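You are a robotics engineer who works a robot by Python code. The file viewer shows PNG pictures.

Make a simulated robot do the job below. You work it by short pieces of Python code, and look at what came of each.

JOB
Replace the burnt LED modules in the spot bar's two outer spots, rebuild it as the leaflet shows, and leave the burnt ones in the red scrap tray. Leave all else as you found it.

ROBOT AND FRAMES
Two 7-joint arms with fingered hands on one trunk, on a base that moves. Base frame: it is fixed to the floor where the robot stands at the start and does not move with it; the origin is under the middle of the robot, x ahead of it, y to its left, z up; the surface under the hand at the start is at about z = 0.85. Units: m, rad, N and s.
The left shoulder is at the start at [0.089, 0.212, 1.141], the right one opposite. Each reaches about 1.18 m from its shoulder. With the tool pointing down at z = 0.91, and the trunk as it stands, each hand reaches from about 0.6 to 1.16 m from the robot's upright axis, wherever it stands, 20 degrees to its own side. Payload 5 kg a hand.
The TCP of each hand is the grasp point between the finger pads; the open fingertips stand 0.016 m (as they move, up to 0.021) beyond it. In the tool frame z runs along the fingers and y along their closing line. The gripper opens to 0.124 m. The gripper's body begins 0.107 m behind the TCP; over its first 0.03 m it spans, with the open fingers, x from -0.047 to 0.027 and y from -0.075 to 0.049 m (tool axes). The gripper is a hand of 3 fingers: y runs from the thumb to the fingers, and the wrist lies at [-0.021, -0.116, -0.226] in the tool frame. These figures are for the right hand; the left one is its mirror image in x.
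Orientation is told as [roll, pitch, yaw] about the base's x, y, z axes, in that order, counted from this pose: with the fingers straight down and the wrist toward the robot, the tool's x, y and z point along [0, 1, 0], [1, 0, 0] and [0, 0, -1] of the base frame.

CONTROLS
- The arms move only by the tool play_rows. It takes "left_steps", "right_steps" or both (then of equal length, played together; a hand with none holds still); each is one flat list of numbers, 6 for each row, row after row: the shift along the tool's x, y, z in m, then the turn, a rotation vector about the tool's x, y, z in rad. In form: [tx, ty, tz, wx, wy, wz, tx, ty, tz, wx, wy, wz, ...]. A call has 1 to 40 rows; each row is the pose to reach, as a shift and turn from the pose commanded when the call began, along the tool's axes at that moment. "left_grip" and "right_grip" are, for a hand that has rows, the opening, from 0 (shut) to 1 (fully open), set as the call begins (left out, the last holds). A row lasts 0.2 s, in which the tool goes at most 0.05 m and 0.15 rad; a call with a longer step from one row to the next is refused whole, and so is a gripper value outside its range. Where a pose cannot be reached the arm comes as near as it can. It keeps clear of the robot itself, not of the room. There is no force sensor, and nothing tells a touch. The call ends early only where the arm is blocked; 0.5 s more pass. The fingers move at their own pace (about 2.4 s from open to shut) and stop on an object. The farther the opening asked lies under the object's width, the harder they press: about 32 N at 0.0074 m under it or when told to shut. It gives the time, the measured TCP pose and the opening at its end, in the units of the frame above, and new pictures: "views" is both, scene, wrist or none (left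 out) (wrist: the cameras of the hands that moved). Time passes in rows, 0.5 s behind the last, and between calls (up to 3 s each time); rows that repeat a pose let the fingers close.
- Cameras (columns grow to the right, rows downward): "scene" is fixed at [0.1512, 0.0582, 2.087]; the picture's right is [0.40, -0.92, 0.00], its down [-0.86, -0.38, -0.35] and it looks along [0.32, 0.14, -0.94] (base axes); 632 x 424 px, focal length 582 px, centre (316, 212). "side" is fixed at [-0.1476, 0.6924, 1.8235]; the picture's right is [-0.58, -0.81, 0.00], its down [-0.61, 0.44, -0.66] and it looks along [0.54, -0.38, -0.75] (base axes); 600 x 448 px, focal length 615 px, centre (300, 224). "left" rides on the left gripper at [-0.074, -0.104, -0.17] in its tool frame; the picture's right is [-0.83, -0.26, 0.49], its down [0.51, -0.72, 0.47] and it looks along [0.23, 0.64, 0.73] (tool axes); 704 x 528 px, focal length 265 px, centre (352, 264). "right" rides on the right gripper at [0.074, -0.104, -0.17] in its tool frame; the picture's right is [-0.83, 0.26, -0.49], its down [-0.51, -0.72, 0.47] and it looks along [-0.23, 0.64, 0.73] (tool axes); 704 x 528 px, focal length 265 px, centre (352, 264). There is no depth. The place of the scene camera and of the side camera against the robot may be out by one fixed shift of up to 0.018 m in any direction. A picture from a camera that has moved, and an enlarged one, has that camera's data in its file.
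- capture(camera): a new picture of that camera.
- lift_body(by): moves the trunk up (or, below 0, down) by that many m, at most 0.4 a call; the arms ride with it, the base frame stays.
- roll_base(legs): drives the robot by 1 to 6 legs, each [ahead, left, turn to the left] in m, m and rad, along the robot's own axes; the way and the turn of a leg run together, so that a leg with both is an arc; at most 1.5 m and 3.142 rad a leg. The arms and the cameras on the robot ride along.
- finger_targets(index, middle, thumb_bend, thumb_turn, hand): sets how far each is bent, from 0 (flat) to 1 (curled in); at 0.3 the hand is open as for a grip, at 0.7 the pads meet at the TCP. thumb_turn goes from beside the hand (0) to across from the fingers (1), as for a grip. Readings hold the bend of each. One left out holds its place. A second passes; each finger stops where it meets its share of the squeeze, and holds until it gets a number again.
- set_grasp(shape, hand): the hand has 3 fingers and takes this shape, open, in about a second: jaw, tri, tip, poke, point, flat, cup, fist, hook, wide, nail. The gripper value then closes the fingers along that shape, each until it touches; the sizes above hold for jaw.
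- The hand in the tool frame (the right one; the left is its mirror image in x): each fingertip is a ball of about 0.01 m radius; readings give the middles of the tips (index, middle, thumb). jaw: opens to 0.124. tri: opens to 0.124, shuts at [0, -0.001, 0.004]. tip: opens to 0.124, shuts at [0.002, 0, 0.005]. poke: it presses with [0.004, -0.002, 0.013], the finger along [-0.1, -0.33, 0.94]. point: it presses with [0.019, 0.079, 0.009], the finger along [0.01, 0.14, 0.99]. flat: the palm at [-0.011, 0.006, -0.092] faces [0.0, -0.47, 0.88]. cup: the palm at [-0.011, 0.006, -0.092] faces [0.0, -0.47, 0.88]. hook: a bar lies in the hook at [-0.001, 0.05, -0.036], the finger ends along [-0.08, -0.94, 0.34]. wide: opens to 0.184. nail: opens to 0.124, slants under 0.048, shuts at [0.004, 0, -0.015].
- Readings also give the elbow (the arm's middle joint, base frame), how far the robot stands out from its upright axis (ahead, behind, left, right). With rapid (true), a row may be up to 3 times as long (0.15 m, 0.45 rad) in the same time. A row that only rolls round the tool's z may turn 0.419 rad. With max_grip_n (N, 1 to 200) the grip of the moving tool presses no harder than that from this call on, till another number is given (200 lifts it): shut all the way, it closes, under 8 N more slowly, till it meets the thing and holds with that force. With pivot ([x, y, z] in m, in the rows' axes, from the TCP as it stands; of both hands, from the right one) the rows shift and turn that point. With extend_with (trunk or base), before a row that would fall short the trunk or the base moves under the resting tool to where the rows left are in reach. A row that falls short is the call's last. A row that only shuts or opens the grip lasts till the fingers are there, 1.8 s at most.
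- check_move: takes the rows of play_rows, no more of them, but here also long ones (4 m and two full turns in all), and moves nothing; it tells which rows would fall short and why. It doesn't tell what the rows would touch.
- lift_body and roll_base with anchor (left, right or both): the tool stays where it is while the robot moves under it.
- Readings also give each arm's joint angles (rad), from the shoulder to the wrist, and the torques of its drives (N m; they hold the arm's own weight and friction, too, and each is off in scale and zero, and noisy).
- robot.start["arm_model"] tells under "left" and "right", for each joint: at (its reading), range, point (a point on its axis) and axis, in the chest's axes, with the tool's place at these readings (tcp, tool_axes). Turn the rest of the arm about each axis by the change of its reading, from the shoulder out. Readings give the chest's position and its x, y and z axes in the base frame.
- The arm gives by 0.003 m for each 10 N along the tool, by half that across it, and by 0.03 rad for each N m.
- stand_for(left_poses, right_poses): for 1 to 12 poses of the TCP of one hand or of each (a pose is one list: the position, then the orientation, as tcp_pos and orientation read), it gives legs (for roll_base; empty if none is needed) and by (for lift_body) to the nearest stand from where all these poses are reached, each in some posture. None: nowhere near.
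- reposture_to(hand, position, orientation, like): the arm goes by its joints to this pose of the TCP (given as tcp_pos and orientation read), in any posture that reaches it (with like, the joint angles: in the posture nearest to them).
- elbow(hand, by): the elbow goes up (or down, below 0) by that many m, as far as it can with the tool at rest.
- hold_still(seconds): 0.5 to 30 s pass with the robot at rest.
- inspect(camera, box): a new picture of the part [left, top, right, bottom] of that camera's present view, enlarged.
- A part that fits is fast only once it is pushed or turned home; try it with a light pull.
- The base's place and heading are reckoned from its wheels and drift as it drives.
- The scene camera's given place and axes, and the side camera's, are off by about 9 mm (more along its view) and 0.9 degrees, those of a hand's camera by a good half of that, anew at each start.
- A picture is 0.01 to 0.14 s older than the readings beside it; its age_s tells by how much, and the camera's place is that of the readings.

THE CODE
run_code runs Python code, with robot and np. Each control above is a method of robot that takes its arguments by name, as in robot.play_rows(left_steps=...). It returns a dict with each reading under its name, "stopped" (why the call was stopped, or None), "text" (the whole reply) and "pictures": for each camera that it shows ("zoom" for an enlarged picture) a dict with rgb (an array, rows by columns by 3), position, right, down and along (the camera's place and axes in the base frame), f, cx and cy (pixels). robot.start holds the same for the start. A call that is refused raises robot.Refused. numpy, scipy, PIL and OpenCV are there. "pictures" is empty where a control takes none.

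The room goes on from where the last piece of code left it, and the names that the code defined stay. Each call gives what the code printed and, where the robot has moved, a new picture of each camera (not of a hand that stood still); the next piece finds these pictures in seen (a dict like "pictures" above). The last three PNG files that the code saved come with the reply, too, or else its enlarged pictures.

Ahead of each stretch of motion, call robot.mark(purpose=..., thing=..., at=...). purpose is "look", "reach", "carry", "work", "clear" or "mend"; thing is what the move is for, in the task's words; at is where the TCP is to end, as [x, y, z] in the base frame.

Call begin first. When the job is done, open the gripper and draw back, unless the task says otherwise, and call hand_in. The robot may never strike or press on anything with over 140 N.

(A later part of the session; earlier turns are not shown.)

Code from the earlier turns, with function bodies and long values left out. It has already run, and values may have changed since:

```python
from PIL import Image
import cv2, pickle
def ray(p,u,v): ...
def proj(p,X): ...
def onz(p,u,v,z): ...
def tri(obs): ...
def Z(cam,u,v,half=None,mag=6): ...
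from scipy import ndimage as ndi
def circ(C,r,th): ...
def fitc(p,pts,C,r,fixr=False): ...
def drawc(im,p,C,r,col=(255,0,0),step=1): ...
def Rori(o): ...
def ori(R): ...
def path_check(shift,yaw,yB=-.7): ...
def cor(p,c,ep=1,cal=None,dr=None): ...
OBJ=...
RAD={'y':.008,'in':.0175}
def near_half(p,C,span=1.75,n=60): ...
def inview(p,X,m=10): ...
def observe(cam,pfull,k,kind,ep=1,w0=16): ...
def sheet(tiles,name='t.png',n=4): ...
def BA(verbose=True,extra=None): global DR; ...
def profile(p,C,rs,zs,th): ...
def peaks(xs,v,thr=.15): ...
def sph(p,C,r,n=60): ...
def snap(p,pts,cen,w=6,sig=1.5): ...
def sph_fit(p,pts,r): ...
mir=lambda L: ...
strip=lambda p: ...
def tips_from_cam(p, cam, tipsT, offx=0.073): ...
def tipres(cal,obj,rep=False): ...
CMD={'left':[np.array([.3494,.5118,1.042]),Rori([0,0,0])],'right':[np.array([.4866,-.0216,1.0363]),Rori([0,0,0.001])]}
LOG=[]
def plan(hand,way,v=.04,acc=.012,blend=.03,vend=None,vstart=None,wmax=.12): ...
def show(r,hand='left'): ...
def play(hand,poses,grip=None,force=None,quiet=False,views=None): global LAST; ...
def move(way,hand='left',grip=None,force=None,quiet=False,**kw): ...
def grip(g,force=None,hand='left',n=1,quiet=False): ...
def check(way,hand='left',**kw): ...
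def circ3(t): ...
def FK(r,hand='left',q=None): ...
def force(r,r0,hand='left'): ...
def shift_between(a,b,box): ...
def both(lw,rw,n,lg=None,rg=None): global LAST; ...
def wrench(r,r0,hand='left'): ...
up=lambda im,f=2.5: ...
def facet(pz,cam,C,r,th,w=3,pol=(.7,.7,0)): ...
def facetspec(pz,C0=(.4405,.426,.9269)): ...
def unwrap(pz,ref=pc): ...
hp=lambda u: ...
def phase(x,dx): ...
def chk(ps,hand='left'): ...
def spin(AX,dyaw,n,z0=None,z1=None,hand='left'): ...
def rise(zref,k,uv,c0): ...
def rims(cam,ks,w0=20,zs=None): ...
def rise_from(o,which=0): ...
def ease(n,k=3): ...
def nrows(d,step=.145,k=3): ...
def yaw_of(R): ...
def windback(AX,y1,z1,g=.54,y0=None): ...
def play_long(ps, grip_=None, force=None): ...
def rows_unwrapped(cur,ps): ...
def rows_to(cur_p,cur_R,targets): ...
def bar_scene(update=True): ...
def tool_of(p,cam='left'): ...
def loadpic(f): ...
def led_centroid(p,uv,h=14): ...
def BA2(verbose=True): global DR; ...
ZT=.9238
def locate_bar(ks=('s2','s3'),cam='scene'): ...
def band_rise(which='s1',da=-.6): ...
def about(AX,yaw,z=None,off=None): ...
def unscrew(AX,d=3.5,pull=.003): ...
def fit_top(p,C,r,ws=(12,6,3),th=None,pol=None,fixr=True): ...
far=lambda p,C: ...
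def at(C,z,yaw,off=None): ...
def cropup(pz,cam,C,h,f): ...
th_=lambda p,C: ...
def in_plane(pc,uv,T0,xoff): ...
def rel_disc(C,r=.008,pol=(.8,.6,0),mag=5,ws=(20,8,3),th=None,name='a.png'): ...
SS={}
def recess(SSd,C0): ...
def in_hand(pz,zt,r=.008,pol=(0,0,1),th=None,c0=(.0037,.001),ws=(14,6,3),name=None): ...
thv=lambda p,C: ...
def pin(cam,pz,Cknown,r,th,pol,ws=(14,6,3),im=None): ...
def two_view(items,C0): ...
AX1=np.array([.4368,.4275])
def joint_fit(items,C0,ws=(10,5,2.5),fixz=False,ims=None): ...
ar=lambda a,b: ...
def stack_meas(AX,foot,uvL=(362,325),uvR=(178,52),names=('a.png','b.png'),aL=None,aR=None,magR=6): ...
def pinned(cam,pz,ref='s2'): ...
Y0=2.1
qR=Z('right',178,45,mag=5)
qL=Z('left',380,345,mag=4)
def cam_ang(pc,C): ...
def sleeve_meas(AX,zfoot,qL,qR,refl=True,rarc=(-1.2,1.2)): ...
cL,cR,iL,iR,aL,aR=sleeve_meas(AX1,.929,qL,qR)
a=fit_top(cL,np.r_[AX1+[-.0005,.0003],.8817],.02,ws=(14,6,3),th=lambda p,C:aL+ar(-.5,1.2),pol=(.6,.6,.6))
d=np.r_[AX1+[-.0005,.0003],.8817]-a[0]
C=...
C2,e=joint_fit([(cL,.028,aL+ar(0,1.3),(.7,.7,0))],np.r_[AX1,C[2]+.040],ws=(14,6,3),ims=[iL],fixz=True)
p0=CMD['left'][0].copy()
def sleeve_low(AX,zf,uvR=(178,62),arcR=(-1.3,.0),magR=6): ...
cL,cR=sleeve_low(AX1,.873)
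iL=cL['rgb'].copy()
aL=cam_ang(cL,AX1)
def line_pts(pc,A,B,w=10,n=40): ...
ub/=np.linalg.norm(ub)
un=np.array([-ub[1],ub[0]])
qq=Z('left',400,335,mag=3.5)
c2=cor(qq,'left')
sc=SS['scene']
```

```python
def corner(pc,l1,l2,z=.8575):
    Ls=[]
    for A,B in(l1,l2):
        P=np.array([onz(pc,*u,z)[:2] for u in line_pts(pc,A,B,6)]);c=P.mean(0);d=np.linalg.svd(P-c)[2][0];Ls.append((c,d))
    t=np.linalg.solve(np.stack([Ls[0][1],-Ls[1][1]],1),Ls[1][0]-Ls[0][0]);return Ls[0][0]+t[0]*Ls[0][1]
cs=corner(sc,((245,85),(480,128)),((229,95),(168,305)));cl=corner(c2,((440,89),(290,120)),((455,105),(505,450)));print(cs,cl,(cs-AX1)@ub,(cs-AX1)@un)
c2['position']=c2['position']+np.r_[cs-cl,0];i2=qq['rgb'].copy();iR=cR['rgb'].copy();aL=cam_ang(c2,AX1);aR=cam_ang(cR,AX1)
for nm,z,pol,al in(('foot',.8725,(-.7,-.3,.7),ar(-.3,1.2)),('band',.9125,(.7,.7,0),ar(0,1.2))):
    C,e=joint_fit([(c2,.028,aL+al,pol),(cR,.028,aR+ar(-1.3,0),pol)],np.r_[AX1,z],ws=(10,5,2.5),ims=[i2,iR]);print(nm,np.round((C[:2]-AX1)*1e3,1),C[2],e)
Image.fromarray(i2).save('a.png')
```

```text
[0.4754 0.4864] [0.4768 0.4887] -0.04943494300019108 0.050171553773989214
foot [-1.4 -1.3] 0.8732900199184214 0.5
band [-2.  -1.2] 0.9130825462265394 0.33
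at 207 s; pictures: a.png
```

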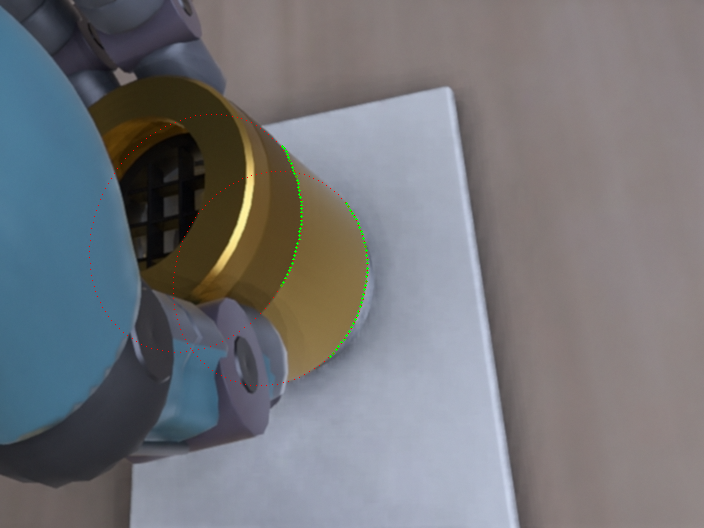

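```python
p0=CMD['left'][0].copy();R_h=LOG[-1][3];d=np.array([.0009,.001,0])
r=move([(p0+d+[0,0,-.002],Y0,.001),(np.r_[p0[:2]+d[:2],.9145],Y0)],v=.003,acc=.002)
print('force',force(r,R_h))
def rise_now(which='s1'):
    others=['s2','s3'] if which=='s1' else ['s2','s1']
    with contextlib.redirect_stdout(io.StringIO()):
        pf=robot.capture(camera='right')['pictures']['right']
    out=[]
    for k in(which,'s2'):
        C=OBJ[k];pzr=Z('right',*proj(cor(pf,'right'),C-[0,0,.025]),mag=6)
        with contextlib.redirect_stdout(io.StringIO()): pz=pinned('right',pzr)
        if k==which: Image.fromarray(pzr['rgb']).save('a.png')
        a=cam_ang(pz,C);zs=np.arange(.895,.93,.0001)
        out.append(peaks(zs,profile(pz,C,0*zs+.028,zs,a-.5+np.linspace(-.15,.15,15)),.3))
    print(which,'band edges',out[0],'| s2',out[1])
import io,contextlib
rise_now()
```

```text
t 207.7 stopped None tcp [0.4405 0.431  0.915 ] err mm [-0.4  0.6  0.5] ori [0.0, -0.003, 2.103] w 0.0442
  tips [[-0.0083, 0.03, 0.0051], [0.0158, 0.0306, 0.0044], [0.0011, -0.0354, 0.0031]] bend [0.57, 0.56, 0.57, 1.0]
  q [0.07, 2.182, 0.187, 2.04, 1.649, -1.6, 2.761] elbow [0.1435, 0.5016, 1.3691] tau [21.16, 23.18, 11.08, -3.84, -0.35, -0.74, 0.04]
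force [-0.3686 -0.4483 -3.539 ]
s1 band edges [(0.9058, 5.4), (0.9219, 7.1), (0.929, 2.2)] | s2 [(0.8997, 4.4), (0.9157, 6.9)]
at 208 s; pictures: scene, left, side, a.png
```

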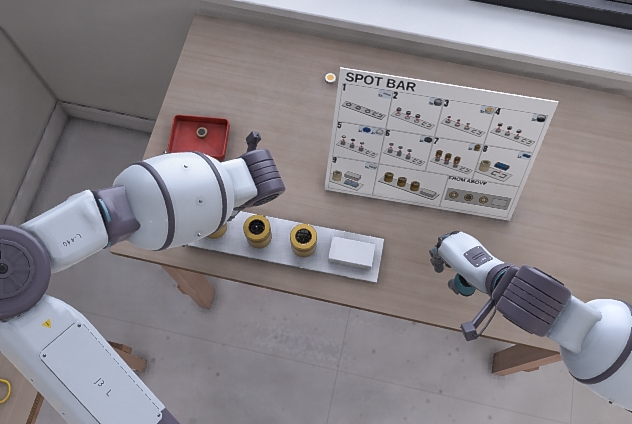

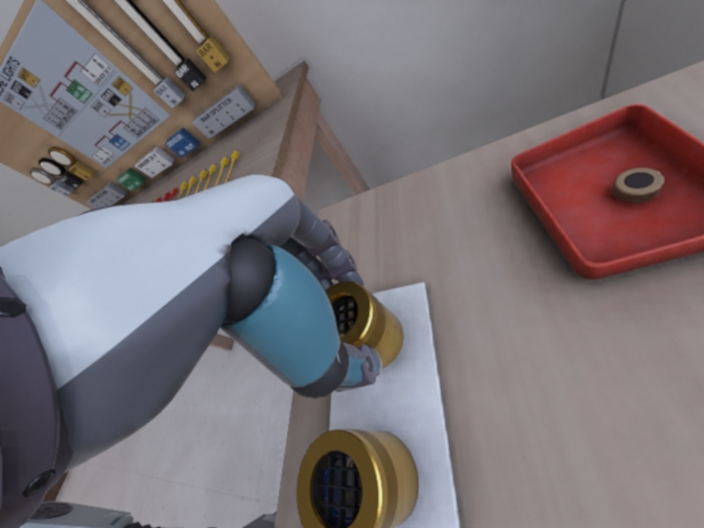

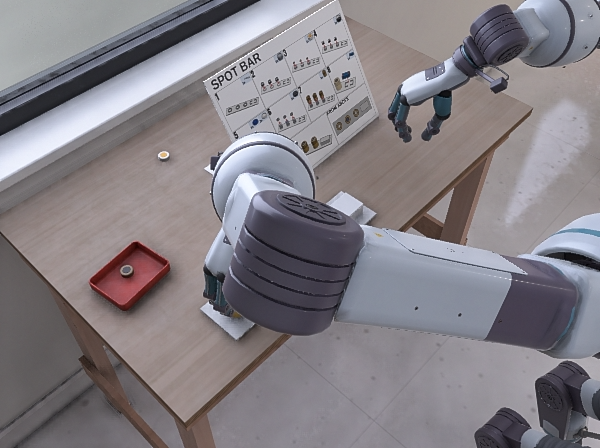

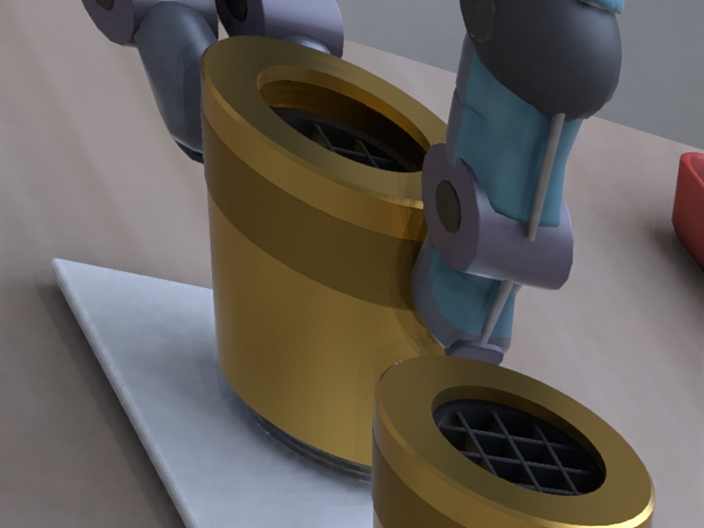

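```python
def screw(AX,d=-4.0,push=.0015):
    z0c=CMD['left'][0][2];ps=spin(AX,d,nrows(d))
    return [(np.r_[p[:2],z0c-push*min(1,(i+1)/4)+.002*d/(2*np.pi)*(i+1)/len(ps)],R) for i,(p,R) in enumerate(ps)]
AX=OBJ['s1'][:2]+[.001,0]
ps=screw(AX,push=.001);print(chk(ps))
robot.mark(purpose='work',thing='sleeve of the left outer spot (screw on)',at=[float(AX[0]),float(AX[1]),.912])
r=play('left',ps)
x=locate_bar()
def rise_side(k='s1'):
    pf=robot.capture(camera='side')['pictures']['side']
    pz=cor(Z('side',*proj(cor(pf,'side'),OBJ[k]),mag=6),'side');Image.fromarray(pz['rgb']).save('b.png');return pz
rise_now();pz=rise_side()
```

```text
every row is in reach
left fingertips at the last pose, as now bent (base frame): [[0.416, 0.402, 0.907], [0.438, 0.393, 0.907], [0.445, 0.461, 0.909]]
t 214.1 stopped None tcp [0.4334 0.4279 0.9133] err mm [-0.3 -0.   1.1] ori [0.003, -0.001, -1.897] w 0.0441
  tips [[-0.0083, 0.03, 0.0051], [0.0158, 0.0306, 0.0044], [0.0005, -0.0353, 0.0044]] bend [0.57, 0.56, 0.57, 1.0]
  q [0.14, 2.306, -0.253, 1.702, -0.176, 1.222, 0.819] elbow [0.1431, 0.4725, 1.4118] tau [21.61, 27.54, 8.05, -7.53, 0.55, -0.24, -0.09]
scene s2 [0.458  0.3299 0.9238] 90 0.01
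scene s3 [0.4791 0.2322 0.9237] 90 0.01
bar [0.4369 0.4275 0.9238] [0.4791 0.2322 0.9237] moved mm [-7.6448  0.0959  0.0263] [-3.3588  0.8975  0.    ]
s1 band edges [(0.8972, 3.0), (0.8983, 2.5), (0.8994, 1.7), (0.9071, 1.5), (0.9082, 1.4), (0.9151, 1.3), (0.9245, 3.2), (0.9255, 3.8)] | s2 [(0.8997, 4.9), (0.9157, 6.8)]
at 214 s; pictures: scene, left, side, a.png, b.png
```

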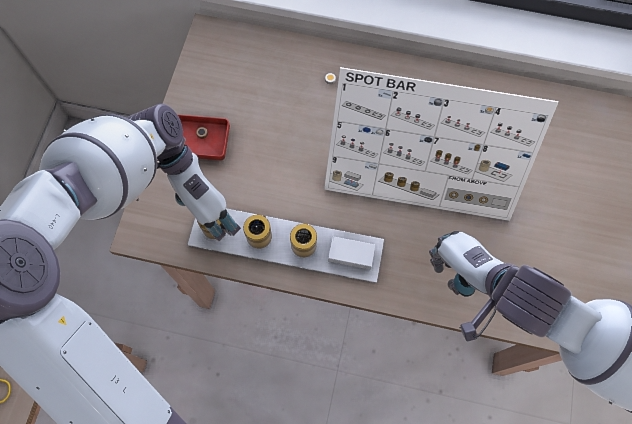

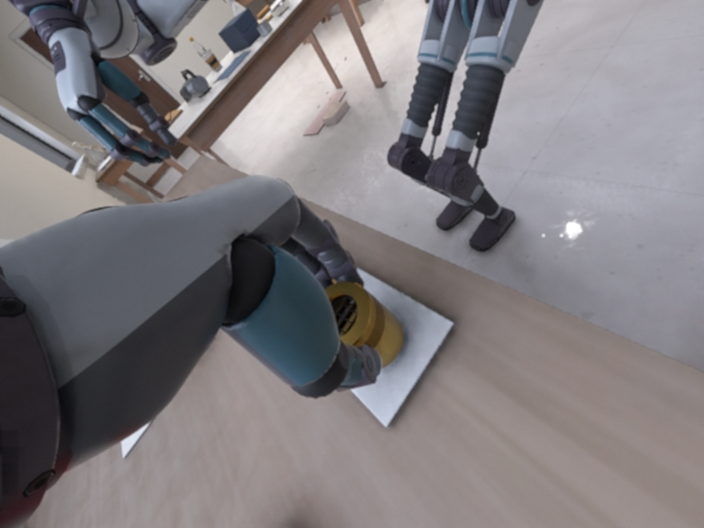

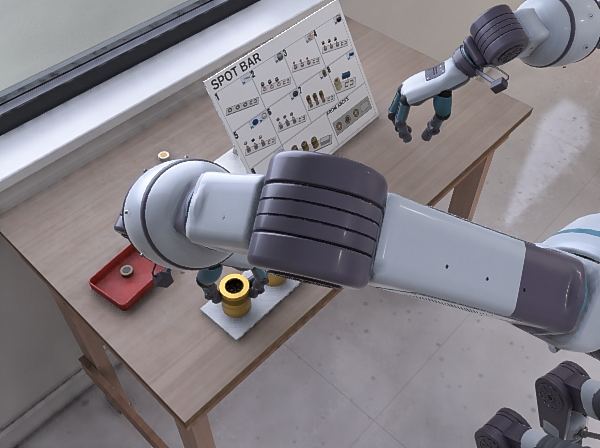

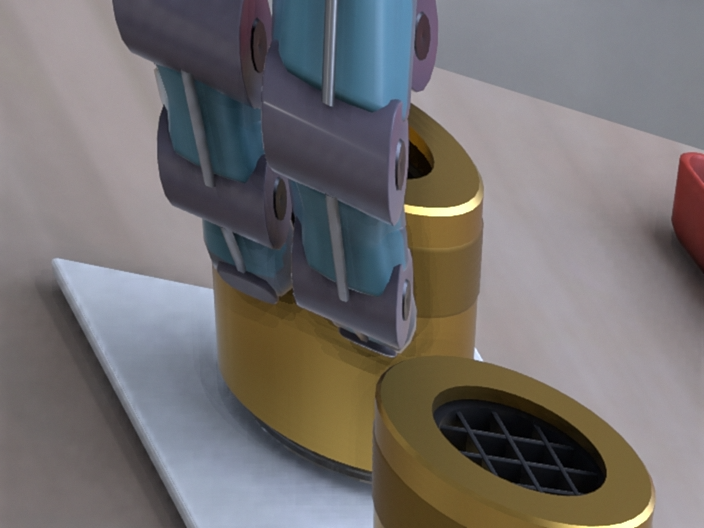

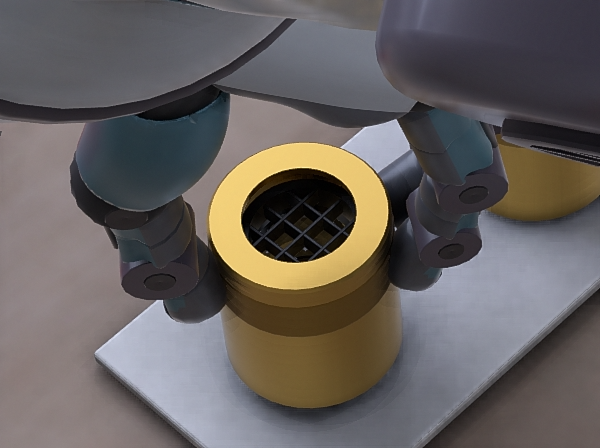

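```python
def rise_side(k='s1',z0=.927):
    pf=robot.capture(camera='side')['pictures']['side']
    pz=cor(Z('side',*proj(cor(pf,'side'),OBJ[k]),mag=6),'side');C=np.r_[OBJ[k][:2],z0]
    a=fit_top(pz,C,RAD['in'],ws=(9,5,3),pol=(.7,.7,0),th=lambda p,C:near_half(p,C,2.0))
    o,d=ray(pz,*proj(pz,a[0]));t=(OBJ[k][:2]-o[:2])@d[:2]/(d[:2]@d[:2]);X=o+t*d
    im=pz['rgb'].copy();drawc(im,pz,a[0],RAD['in']);Image.fromarray(im).save('b.png')
    print(k,'side: rise mm',round((X[2]-ZT)*1e3,2),'miss mm',np.round((X[:2]-OBJ[k][:2])*1e3,2),'fit',round(a[2],2));return X[2]-ZT
def foot_right(k='s1'):
    pf=robot.capture(camera='right')['pictures']['right'];out=[]
    for kk in(k,'s2'):
        C=OBJ[kk];pzr=Z('right',*proj(cor(pf,'right'),C-[0,0,.04]),mag=6)
        with contextlib.redirect_stdout(io.StringIO()): pz=pinned('right',pzr)
        if kk==k: Image.fromarray(pzr['rgb']).save('a.png')
        a=cam_ang(pz,C);zs=np.arange(.855,.875,.0001);v=profile(pz,C,0*zs+.028,zs,a-.55+np.linspace(-.15,.15,15));g=np.gradient(v[:,0]-v[:,2]);out.append(zs[g.argmax()])
    print(k,'right: foot',np.round(out,4),'rise mm',round((out[0]-out[1])*1e3,1))
rise_side();foot_right()
```

```text
s1 side: rise mm 4.69 miss mm [-0.02 -0.04] fit 0.01
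s1 right: foot [0.8644 0.8596] rise mm 4.8
at 214 s; pictures: b.png, a.png
```

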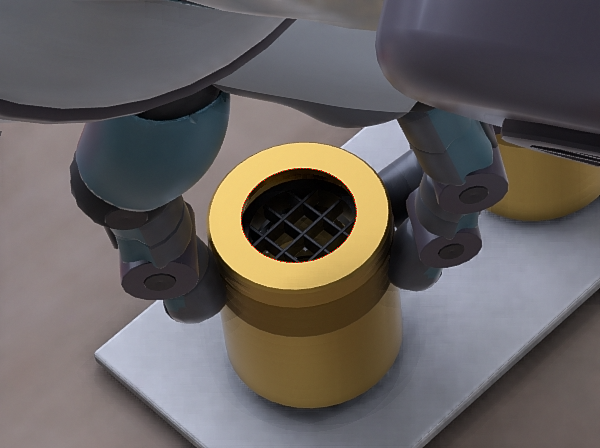

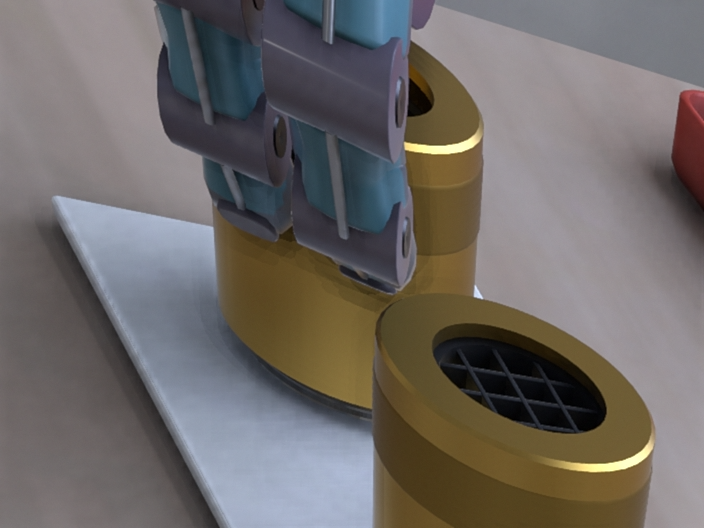

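```python
def ok(ps):
    t=chk(ps)
    if not t.startswith('every row'): raise RuntimeError(t)
def stroke_on(k,z,y0=2.1,d=-4.0,f=25,name='sleeve of the left outer spot'):
    AX=OBJ[k][:2]+[.001,0]
    ps=windback(AX,y0,z);ok(ps)
    robot.mark(purpose='work',thing=name+' (regrip to screw on)',at=[float(AX[0]),float(AX[1]),float(z)])
    r=play('left',ps,grip=.54,quiet=True)
    r=grip(0,force=f,quiet=True);print('grip',circ3(r['left_fingertips']),r['left_joint angles']);RG=LOG[-1][3]
    assert circ3(r['left_fingertips'])[1]<.0372
    ps=screw(AX,d,push=.0012);ok(ps)
    robot.mark(purpose='work',thing=name+' (screw on)',at=[float(AX[0]),float(AX[1]),float(z-.002)])
    r=play('left',ps);return r
for z in(.9145,.9135):
    r=stroke_on('s1',z)
    x=locate_bar();rise_side();foot_right()
```

```text
grip (array([0.0033, 0.0001]), np.float64(0.034931983476590385)) [0.093, 2.332, 0.061, 2.04, 1.74, -1.433, 2.742]
t 229.7 stopped None tcp [0.4334 0.4299 0.9118] err mm [-0.6  0.8 -0.2] ori [0.005, 0.0, -1.9] w 0.0461
  tips [[-0.0084, 0.0323, 0.0036], [0.0174, 0.0321, 0.0039], [0.0009, -0.0354, 0.0027]] bend [0.56, 0.56, 0.57, 1.0]
  q [0.129, 2.334, -0.276, 1.7, -0.14, 1.218, 0.78] elbow [0.1531, 0.464, 1.4185] tau [20.95, 26.64, 6.73, -5.39, 0.48, 1.47, 0.22]
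scene s2 [0.458  0.3299 0.9238] 90 0.01
scene s3 [0.4791 0.2322 0.9237] 90 0.0
bar [0.4369 0.4275 0.9238] [0.4791 0.2322 0.9237] moved mm [-7.6402  0.1017  0.0263] [-3.367   0.8884  0.    ]
s1 side: rise mm 3.41 miss mm [-0.03 -0.05] fit 0.01
s1 right: foot [0.8632 0.8596] rise mm 3.6
grip (array([0.0054, 0.0004]), np.float64(0.034466389579664816)) [0.094, 2.33, 0.059, 2.044, 1.731, -1.429, 2.744]
t 245.3 stopped None tcp [0.4336 0.4295 0.911 ] err mm [-0.4  0.4 -0. ] ori [0.002, -0.001, -1.9] w 0.044
  tips [[-0.0089, 0.0313, 0.0053], [0.0155, 0.032, 0.005], [0.0004, -0.0337, 0.0032]] bend [0.56, 0.55, 0.57, 1.0]
  q [0.127, 2.325, -0.265, 1.698, -0.15, 1.223, 0.791] elbow [0.1529, 0.4692, 1.4134] tau [21.22, 27.27, 7.01, -6.48, 0.42, 1.14, 0.13]
scene s2 [0.458  0.3299 0.9238] 90 0.0
scene s3 [0.4791 0.2322 0.9237] 90 0.01
bar [0.4369 0.4275 0.9238] [0.4791 0.2322 0.9237] moved mm [-7.6499  0.0924  0.0263] [-3.3679  0.8854  0.    ]
s1 side: rise mm 2.18 miss mm [-0.02 -0.05] fit 0.01
s1 right: foot [0.8619 0.8596] rise mm 2.3
at 245 s; pictures: scene, side, b.png, a.png
```

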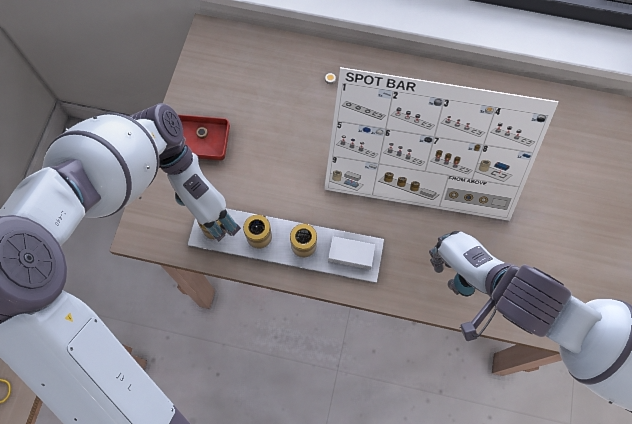

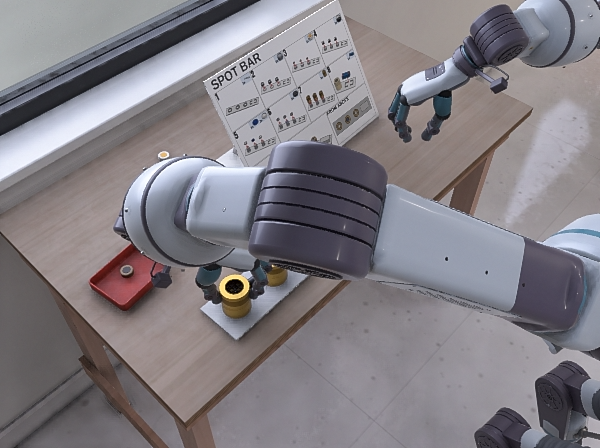

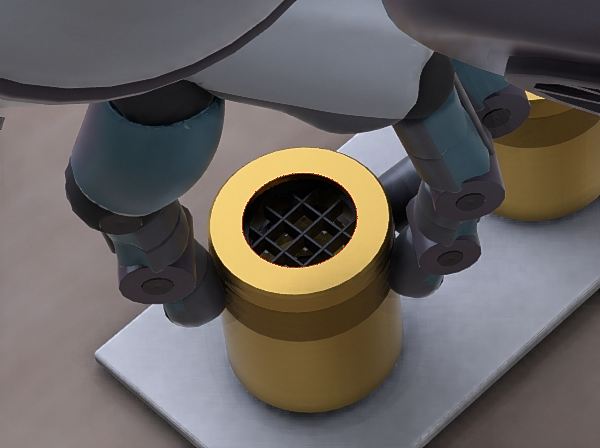

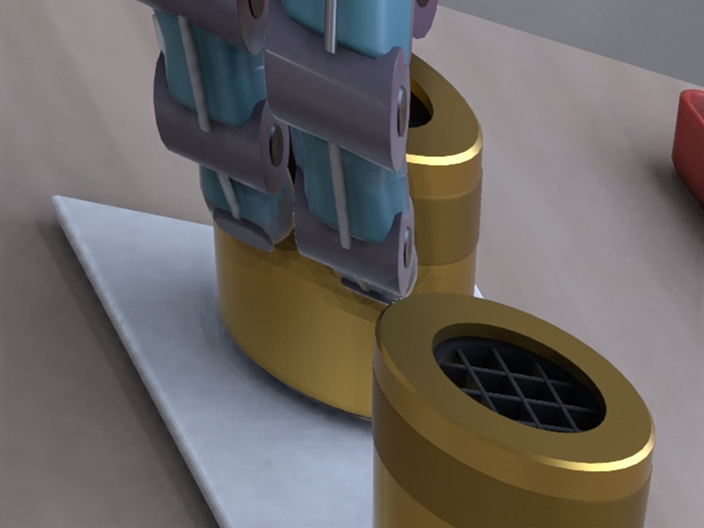

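```python
r=stroke_on('s1',.912)
x=locate_bar();h=rise_side();foot_right()
r=stroke_on('s1',.9105,d=-2.65)
RN=LOG[-1][3]
x=locate_bar();h=rise_side();foot_right()
```

```text
grip (array([0.0038, 0.0003]), np.float64(0.034286588173908894)) [0.091, 2.339, 0.054, 2.04, 1.745, -1.422, 2.742]
t 261.1 stopped None tcp [0.4347 0.4289 0.9102] err mm [ 0.7 -0.2  0.7] ori [0.003, -0.001, -1.902] w 0.0442
  tips [[-0.0076, 0.0316, 0.0062], [0.0161, 0.0315, 0.0046], [-0.0004, -0.0343, 0.0035]] bend [0.56, 0.56, 0.57, 1.0]
  q [0.129, 2.316, -0.258, 1.698, -0.161, 1.22, 0.801] elbow [0.1463, 0.4712, 1.4105] tau [22.97, 28.2, 7.92, -7.13, 0.57, 1.18, 0.04]
scene s2 [0.458  0.3299 0.9238] 90 0.01
scene s3 [0.4791 0.2322 0.9237] 90 0.02
bar [0.4369 0.4275 0.9238] [0.4791 0.2322 0.9237] moved mm [-7.6654  0.0762  0.0263] [-3.3655  0.8816  0.    ]
s1 side: rise mm 0.96 miss mm [-0.   -0.01] fit 0.04
s1 right: foot [0.8607 0.8596] rise mm 1.1
grip (array([ 0.0024, -0.0005]), np.float64(0.03576056886154154)) [0.086, 2.311, 0.077, 2.04, 1.721, -1.452, 2.754]
t 274.8 stopped None tcp [0.4346 0.4234 0.9095] err mm [-0.9 -0.6  1. ] ori [0.001, 0.004, -0.55] w 0.0465
  tips [[-0.0081, 0.032, 0.0042], [0.0166, 0.0315, 0.0041], [-0.0011, -0.0351, 0.0043]] bend [0.56, 0.56, 0.56, 1.0]
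  q [0.363, 2.457, -0.613, 2.058, 0.623, 0.415, 1.183] elbow [0.0846, 0.4337, 1.4843] tau [16.09, 26.02, 4.88, -4.91, 0.18, 0.43, -0.11]
scene s2 [0.458  0.3299 0.9238] 90 0.01
scene s3 [0.4791 0.2322 0.9237] 90 0.02
bar [0.4369 0.4275 0.9238] [0.4791 0.2322 0.9237] moved mm [-7.6665  0.0862  0.0263] [-3.3745  0.8804  0.    ]
s1 side: rise mm 8.87 miss mm [-2.25 -4.69] fit 0.62
s1 right: foot [0.8599 0.8596] rise mm 0.3
at 275 s; pictures: scene, left, side, b.png, a.png
```

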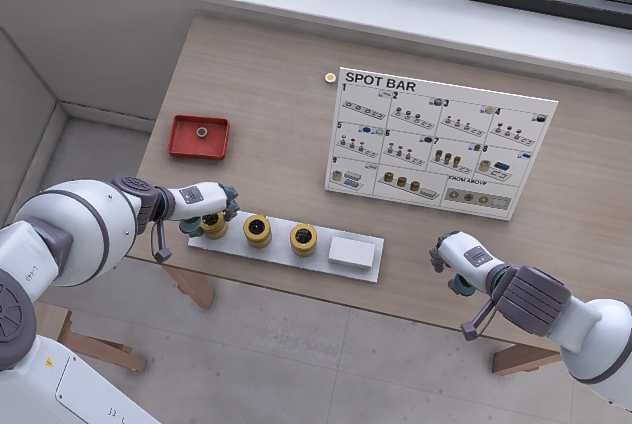

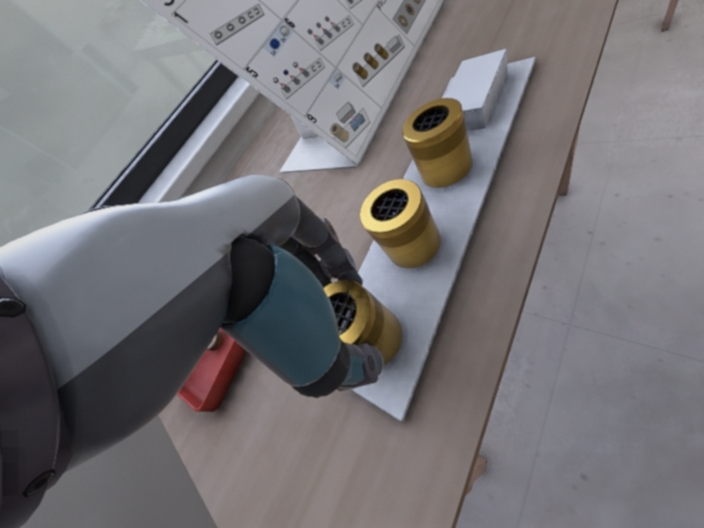

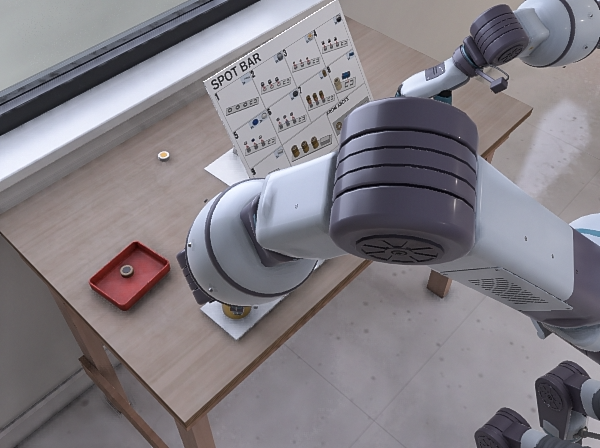

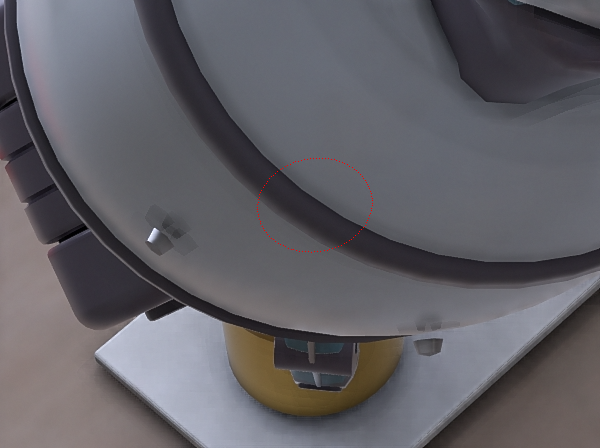

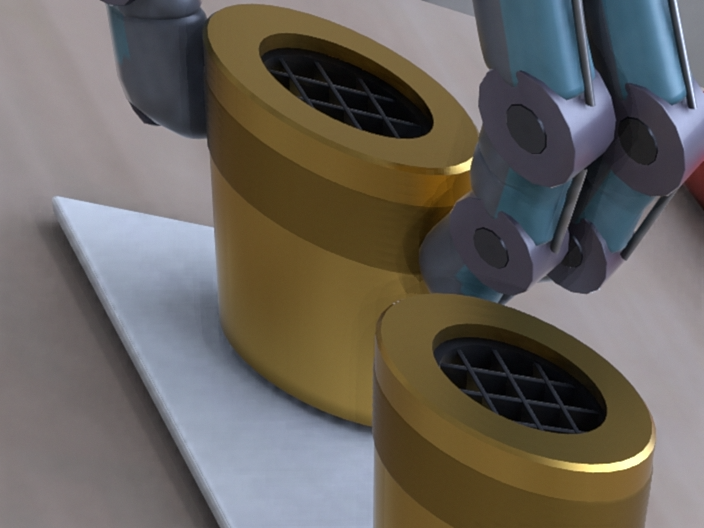

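```python
import inspect as _I
AX=OBJ['s1'][:2]+[.001,0]
robot.mark(purpose='work',thing='sleeve of the left outer spot (tighten)',at=[float(AX[0]),float(AX[1]),.9085])
ps=screw(AX,-.25,push=0);print(len(ps));ok(ps)
r=play('left',ps,quiet=True);print(r['left_orientation'],yaw_of(CMD['left'][1]),r['left_tcp_pos'],r['left_fingertips'],r['left_joint torques'],np.round(wrench(r,RN),2))
```

```text
4
[0.004, 0.003, -0.79] -0.7999999999999998 [0.4335, 0.4254, 0.9091] [[-0.0079, 0.032, 0.005], [0.0166, 0.0315, 0.0041], [-0.0017, -0.0349, 0.0041]] [14.71, 28.18, 5.8, -6.22, -0.05, 0.6, -0.26] [ 3.16  1.29  1.16 -0.04  1.07 -0.64]
at 276 s; pictures: scene, left, side
```

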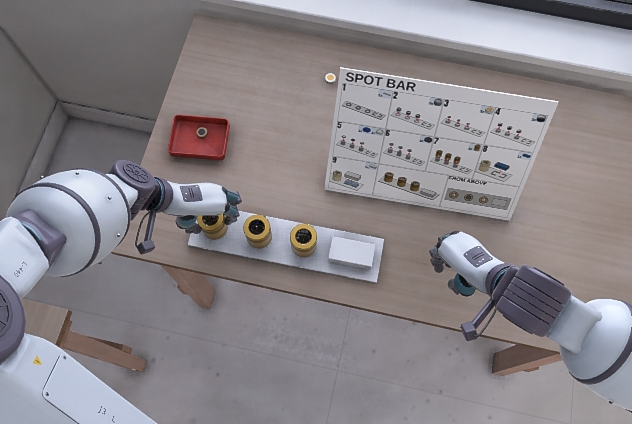

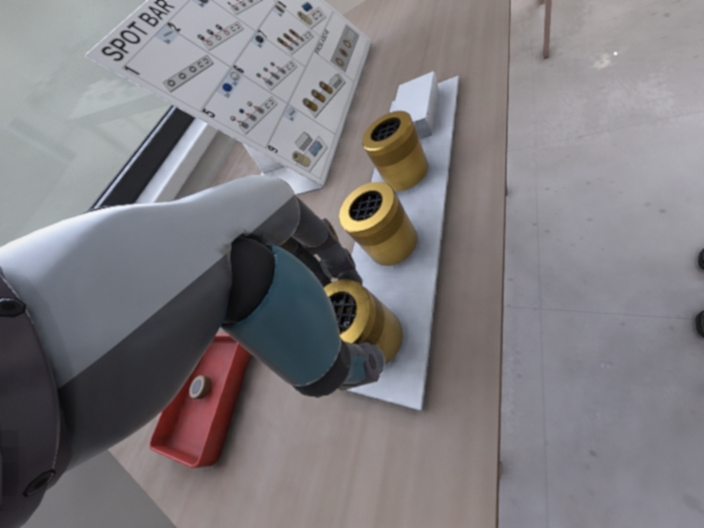

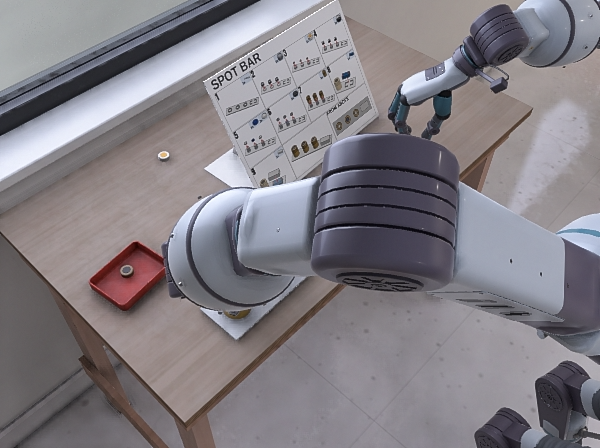

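```python
_=locate_bar()
ps=screw(AX,-.12,push=0);ok(ps)
r=play('left',ps,quiet=True);print(r['left_orientation'],yaw_of(CMD['left'][1]),r['left_tcp_pos'],r['left_fingertips'],r['left_joint torques'],np.round(wrench(r,RN),2))
_=locate_bar()
```

```text
scene s2 [0.458  0.3299 0.9238] 90 0.01
scene s3 [0.4791 0.2322 0.9237] 90 0.02
bar [0.4369 0.4275 0.9238] [0.4791 0.2322 0.9237] moved mm [-7.6656  0.0764  0.0263] [-3.3735  0.8783  0.    ]
[-0.003, 0.001, -0.9] -0.9199999999999999 [0.4346, 0.4256, 0.9081] [[-0.0079, 0.032, 0.005], [0.0156, 0.0315, 0.0047], [-0.0038, -0.0348, 0.0047]] [15.34, 28.85, 6.68, -4.63, 0.01, 1.18, -0.33] [ 1.51 -1.73  2.78  0.32  0.8  -0.67]
scene s2 [0.458  0.3299 0.9238] 90 0.01
scene s3 [0.4791 0.2322 0.9237] 90 0.02
bar [0.4369 0.4275 0.9238] [0.4791 0.2322 0.9237] moved mm [-7.6749  0.0815  0.0263] [-3.3745  0.8824  0.    ]
at 277 s; pictures: scene, left, side, 628_zoom.png, 632_zoom.png, 633_zoom.png
```

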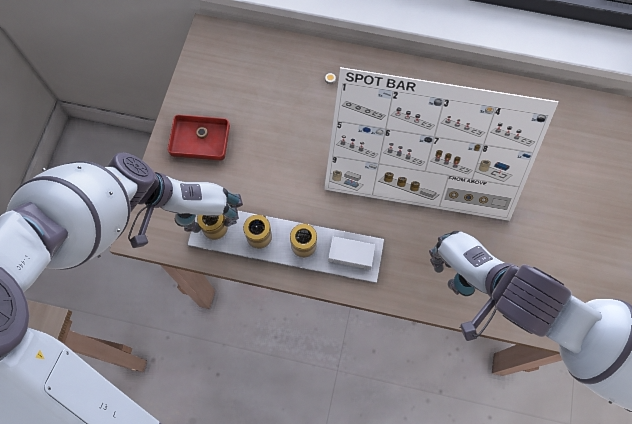

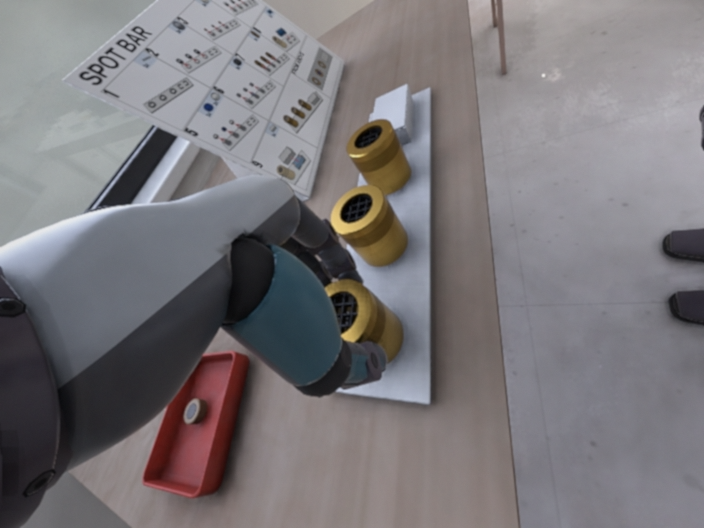

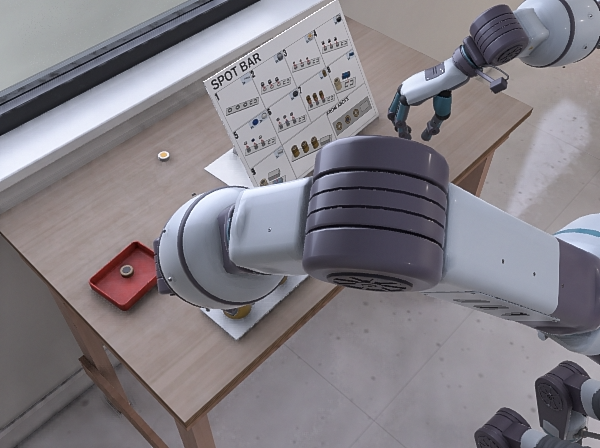

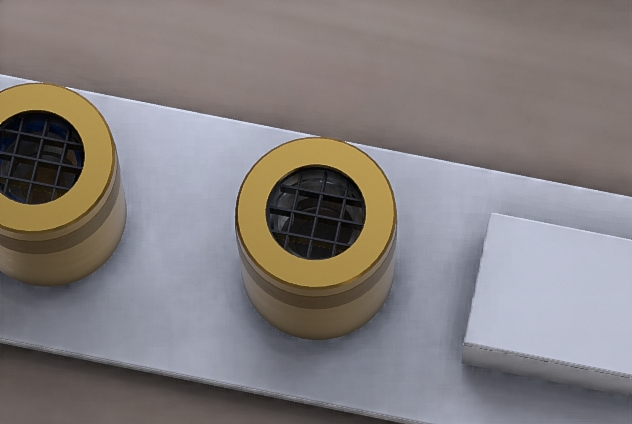

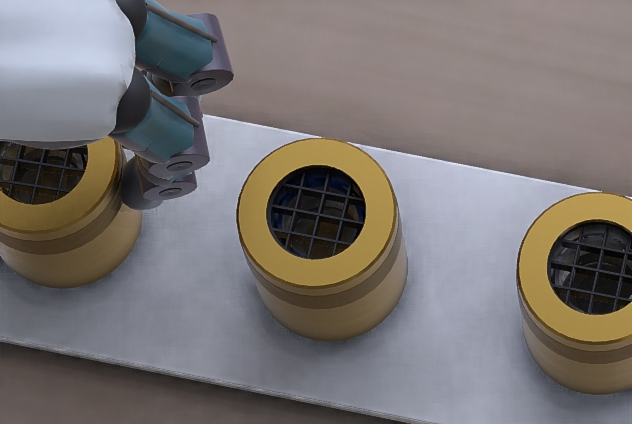

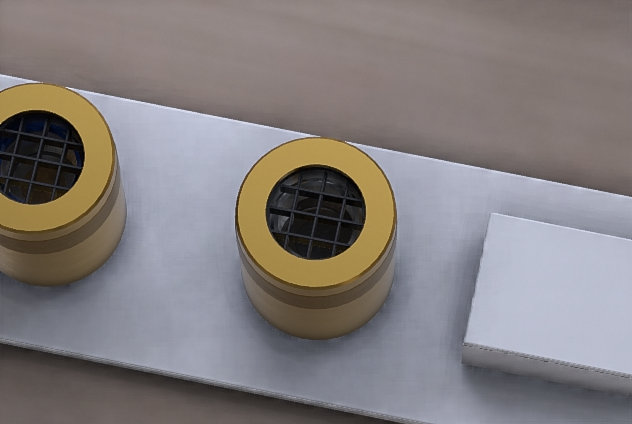

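```python
pf=robot.capture(camera='scene')['pictures']['scene']
zs=Z('scene',345,250,mag=6);Image.fromarray(zs['rgb']).save('a.png')
zl=Z('left',395,115,mag=6);Image.fromarray(zl['rgb']).save('b.png')
pr=robot.capture(camera='right')['pictures']['right'];Image.fromarray(pr['rgb']).save('c.png')
```

```text
at 277 s; pictures: a.png, b.png, c.png
```

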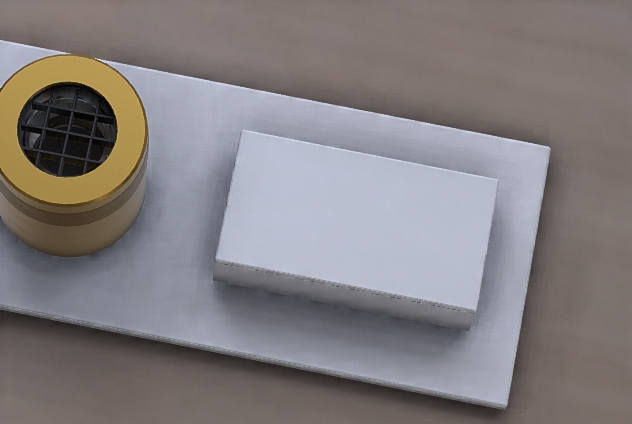

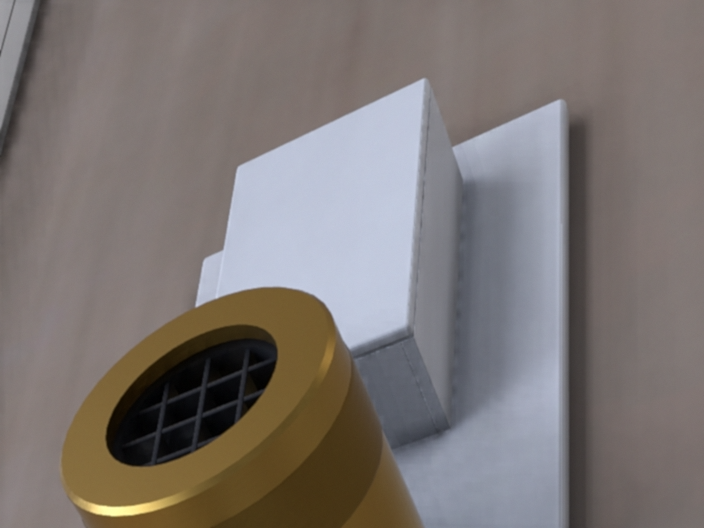

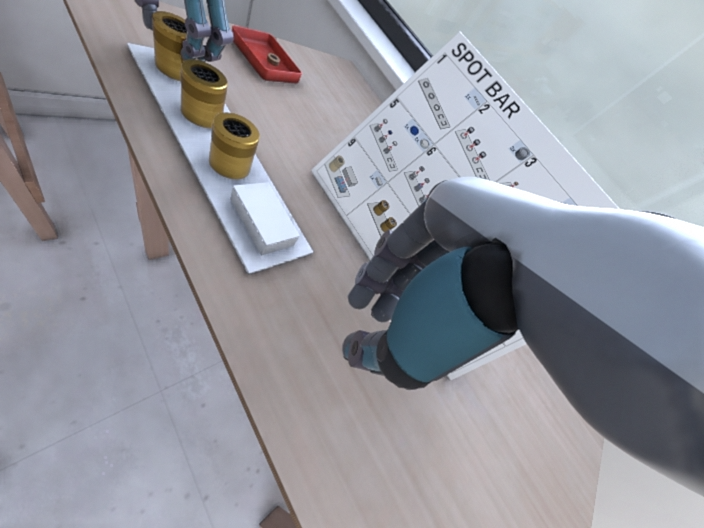

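```python
cs=cor(zs,'scene');cl=cor(zl,'left')
c1=tri([(cs,214,261),(cl,410,330)]);c2=tri([(cs,475,309),(cl,426,80)]);c3=tri([(cs,498,180),(cl,238,168)])
print(c1,c2,c3)
c4=onz(cs,243,130,c1[0][2]);print(c4)
e=(c4-c1[0])[:2];e/=np.linalg.norm(e);d=OBJ['s3'][:2]-c1[0][:2];print('dist to cover',abs(e[0]*d[1]-e[1]*d[0]))
AX3=OBJ['s3'][:2]+[.001,0]
p_up=CMD['left'][0]+[0,0,.055]
way=[(p_up,yaw_of(CMD['left'][1]),.025),(about(np.r_[AX3,0],-1.9,.967)[0],-1.9,.025),(about(np.r_[AX3,0],-1.9,.912)[0],-1.9)]
ps=plan('left',way,v=.04,acc=.01);print(len(ps),chk(ps))
sv=[CMD['left'][0].copy(),CMD['left'][1].copy()]
full=ps[::3]+[ps[-1]]+[about(np.r_[AX3,0],y,.914) for y in np.linspace(-1.9,2.1,21)[1:]]
print(len(full),chk(full))
```

```text
(array([0.4663, 0.1703, 0.884 ]), [array([-0.2,  1.5]), array([-2.6,  0.5])]) (array([0.4867, 0.0792, 0.8848]), [array([-0.3,  2.5]), array([-3.7,  0.8])]) (array([0.5344, 0.0893, 0.8849]), [array([-0. ,  1.5]), array([-2. ,  0.5])])
[0.5158 0.1802 0.884 ]
dist to cover 0.05822547896073298
16 every row is in reach
left fingertips at the last pose, as now bent (base frame): [[0.458, 0.206, 0.907], [0.481, 0.199, 0.907], [0.483, 0.268, 0.908]]
27 every row is in reach
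left fingertips at the last pose, as now bent (base frame): [[0.474, 0.266, 0.909], [0.454, 0.253, 0.909], [0.504, 0.206, 0.91]]
at 277 s; pictures: scene, side
```

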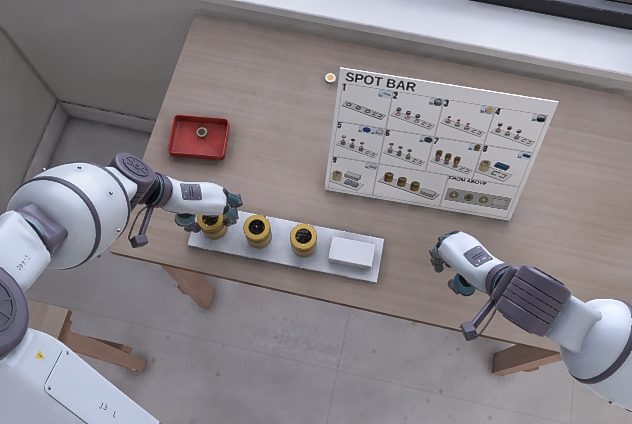

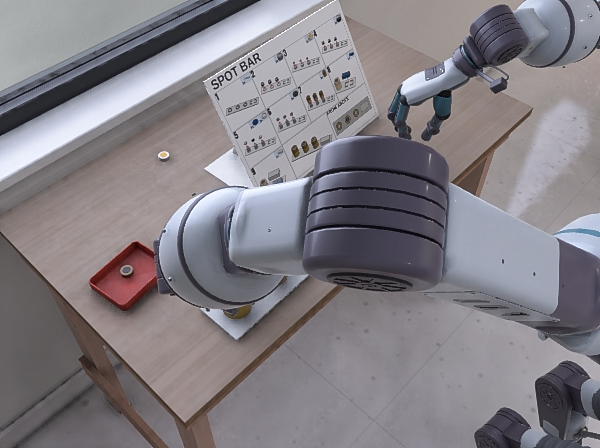

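```python
R0=LAST
robot.mark(purpose='work',thing='sleeve of the left outer spot (light pull check)',at=[float(AX[0]),float(AX[1]),.911])
z=CMD['left'][0][2];ps=spin(AX,.03,2,z1=z+.003)
r=play('left',ps,quiet=True);print(r['left_orientation'],r['left_tcp_pos'],CMD['left'][0],r['left_fingertips'],np.round(force(r,R0),1),np.round(force(r,RN),1))
rise_now('s1');foot_right('s1');_=locate_bar()
```

```text
[-0.002, -0.004, -0.872] [0.4333, 0.425, 0.9091] [0.4345 0.425  0.9113] [[-0.0086, 0.0316, 0.0051], [0.0155, 0.0324, 0.0046], [-0.0021, -0.0358, 0.0034]] [2.1 2.7 8.1] [-0.3  2.4 11.6]
s1 band edges [(0.8997, 5.4), (0.9156, 7.1), (0.9243, 4.4)] | s2 [(0.8999, 4.7), (0.9158, 6.5), (0.9246, 4.5)]
s1 right: foot [0.8598 0.86  ] rise mm -0.2
scene s2 [0.458  0.3299 0.9238] 90 0.01
scene s3 [0.4791 0.2322 0.9237] 90 0.01
bar [0.4369 0.4275 0.9238] [0.4791 0.2322 0.9237] moved mm [-7.6669  0.0796  0.0263] [-3.3695  0.8825  0.    ]
at 278 s; pictures: scene, side, a.png
```

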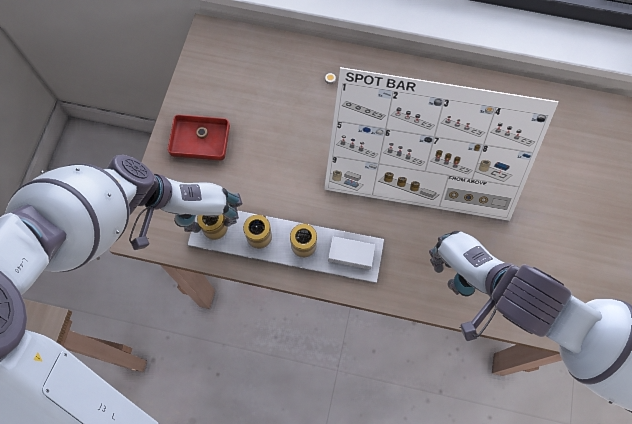

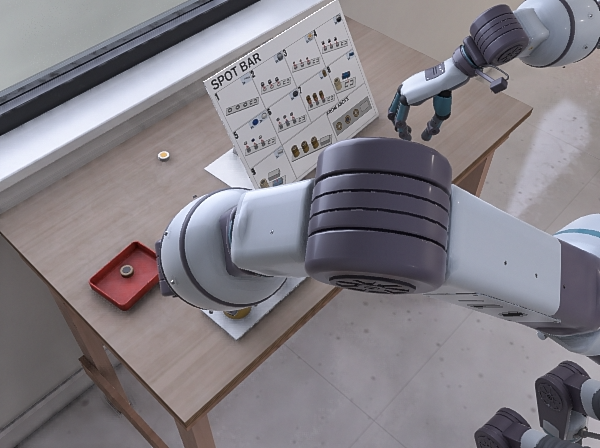

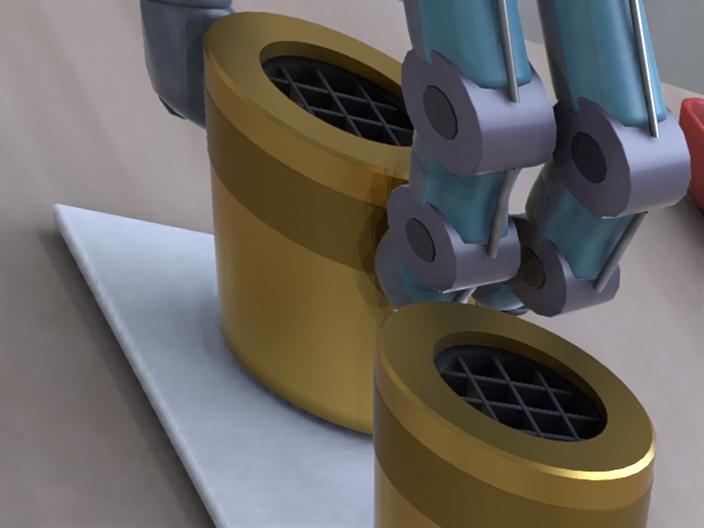

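```python
robot.mark(purpose='clear',thing='sleeve of the left outer spot',at=[float(CMD['left'][0][0]),float(CMD['left'][0][1]),.965])
p0=CMD['left'][0].copy();p0[2]=.909
r=play('left',[(p0,CMD['left'][1])]*2,grip=.54,quiet=True);print(r['left_gripper_width'],r['left_fingertips'])
AX=OBJ['s3'][:2]+[.001,0]
robot.mark(purpose='reach',thing='sleeve of the right outer spot',at=[float(AX[0]),float(AX[1]),.912])
way=[(np.r_[p0[:2],.968],yaw_of(CMD['left'][1]),.025),(about(np.r_[AX,0],-1.9,.968)[0],-1.9,.025),(about(np.r_[AX,0],-1.9,.912)[0],-1.9)]
r=move(way,v=.04,acc=.01,vend=(.012,.02))
print(circ3(r['left_fingertips']),r['left_joint angles'])
R0=r
```

```text
0.0525 [[-0.0087, 0.0355, 0.0053], [0.0164, 0.036, 0.0051], [-0.0033, -0.0383, 0.0032]]
Traceback (most recent call last):
  File "code120", line 6, in <module>
    way=[(np.r_[p0[:2],.968],yaw_of(CMD['left'][1]),.025),(about(np.r_[AX,0],-1.9,.968)[0],-1.9,.025),(about(np.r_[AX,0],-1.9,.912)[0],-1.9)]
                             ~~~~~~^^^^^^^^^^^^^^^^
  File "code51", line 6, in yaw_of
    def yaw_of(R): return float(ori(R)[2])
                                ~~~^^^
  File "code10", line 4, in ori
    def ori(R): return Rot.from_matrix(R@R0.T).as_euler('xyz')
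                                         ^^^^
AttributeError: 'dict' object has no attribute 'T'
at 279 s; pictures: scene, left, side
```

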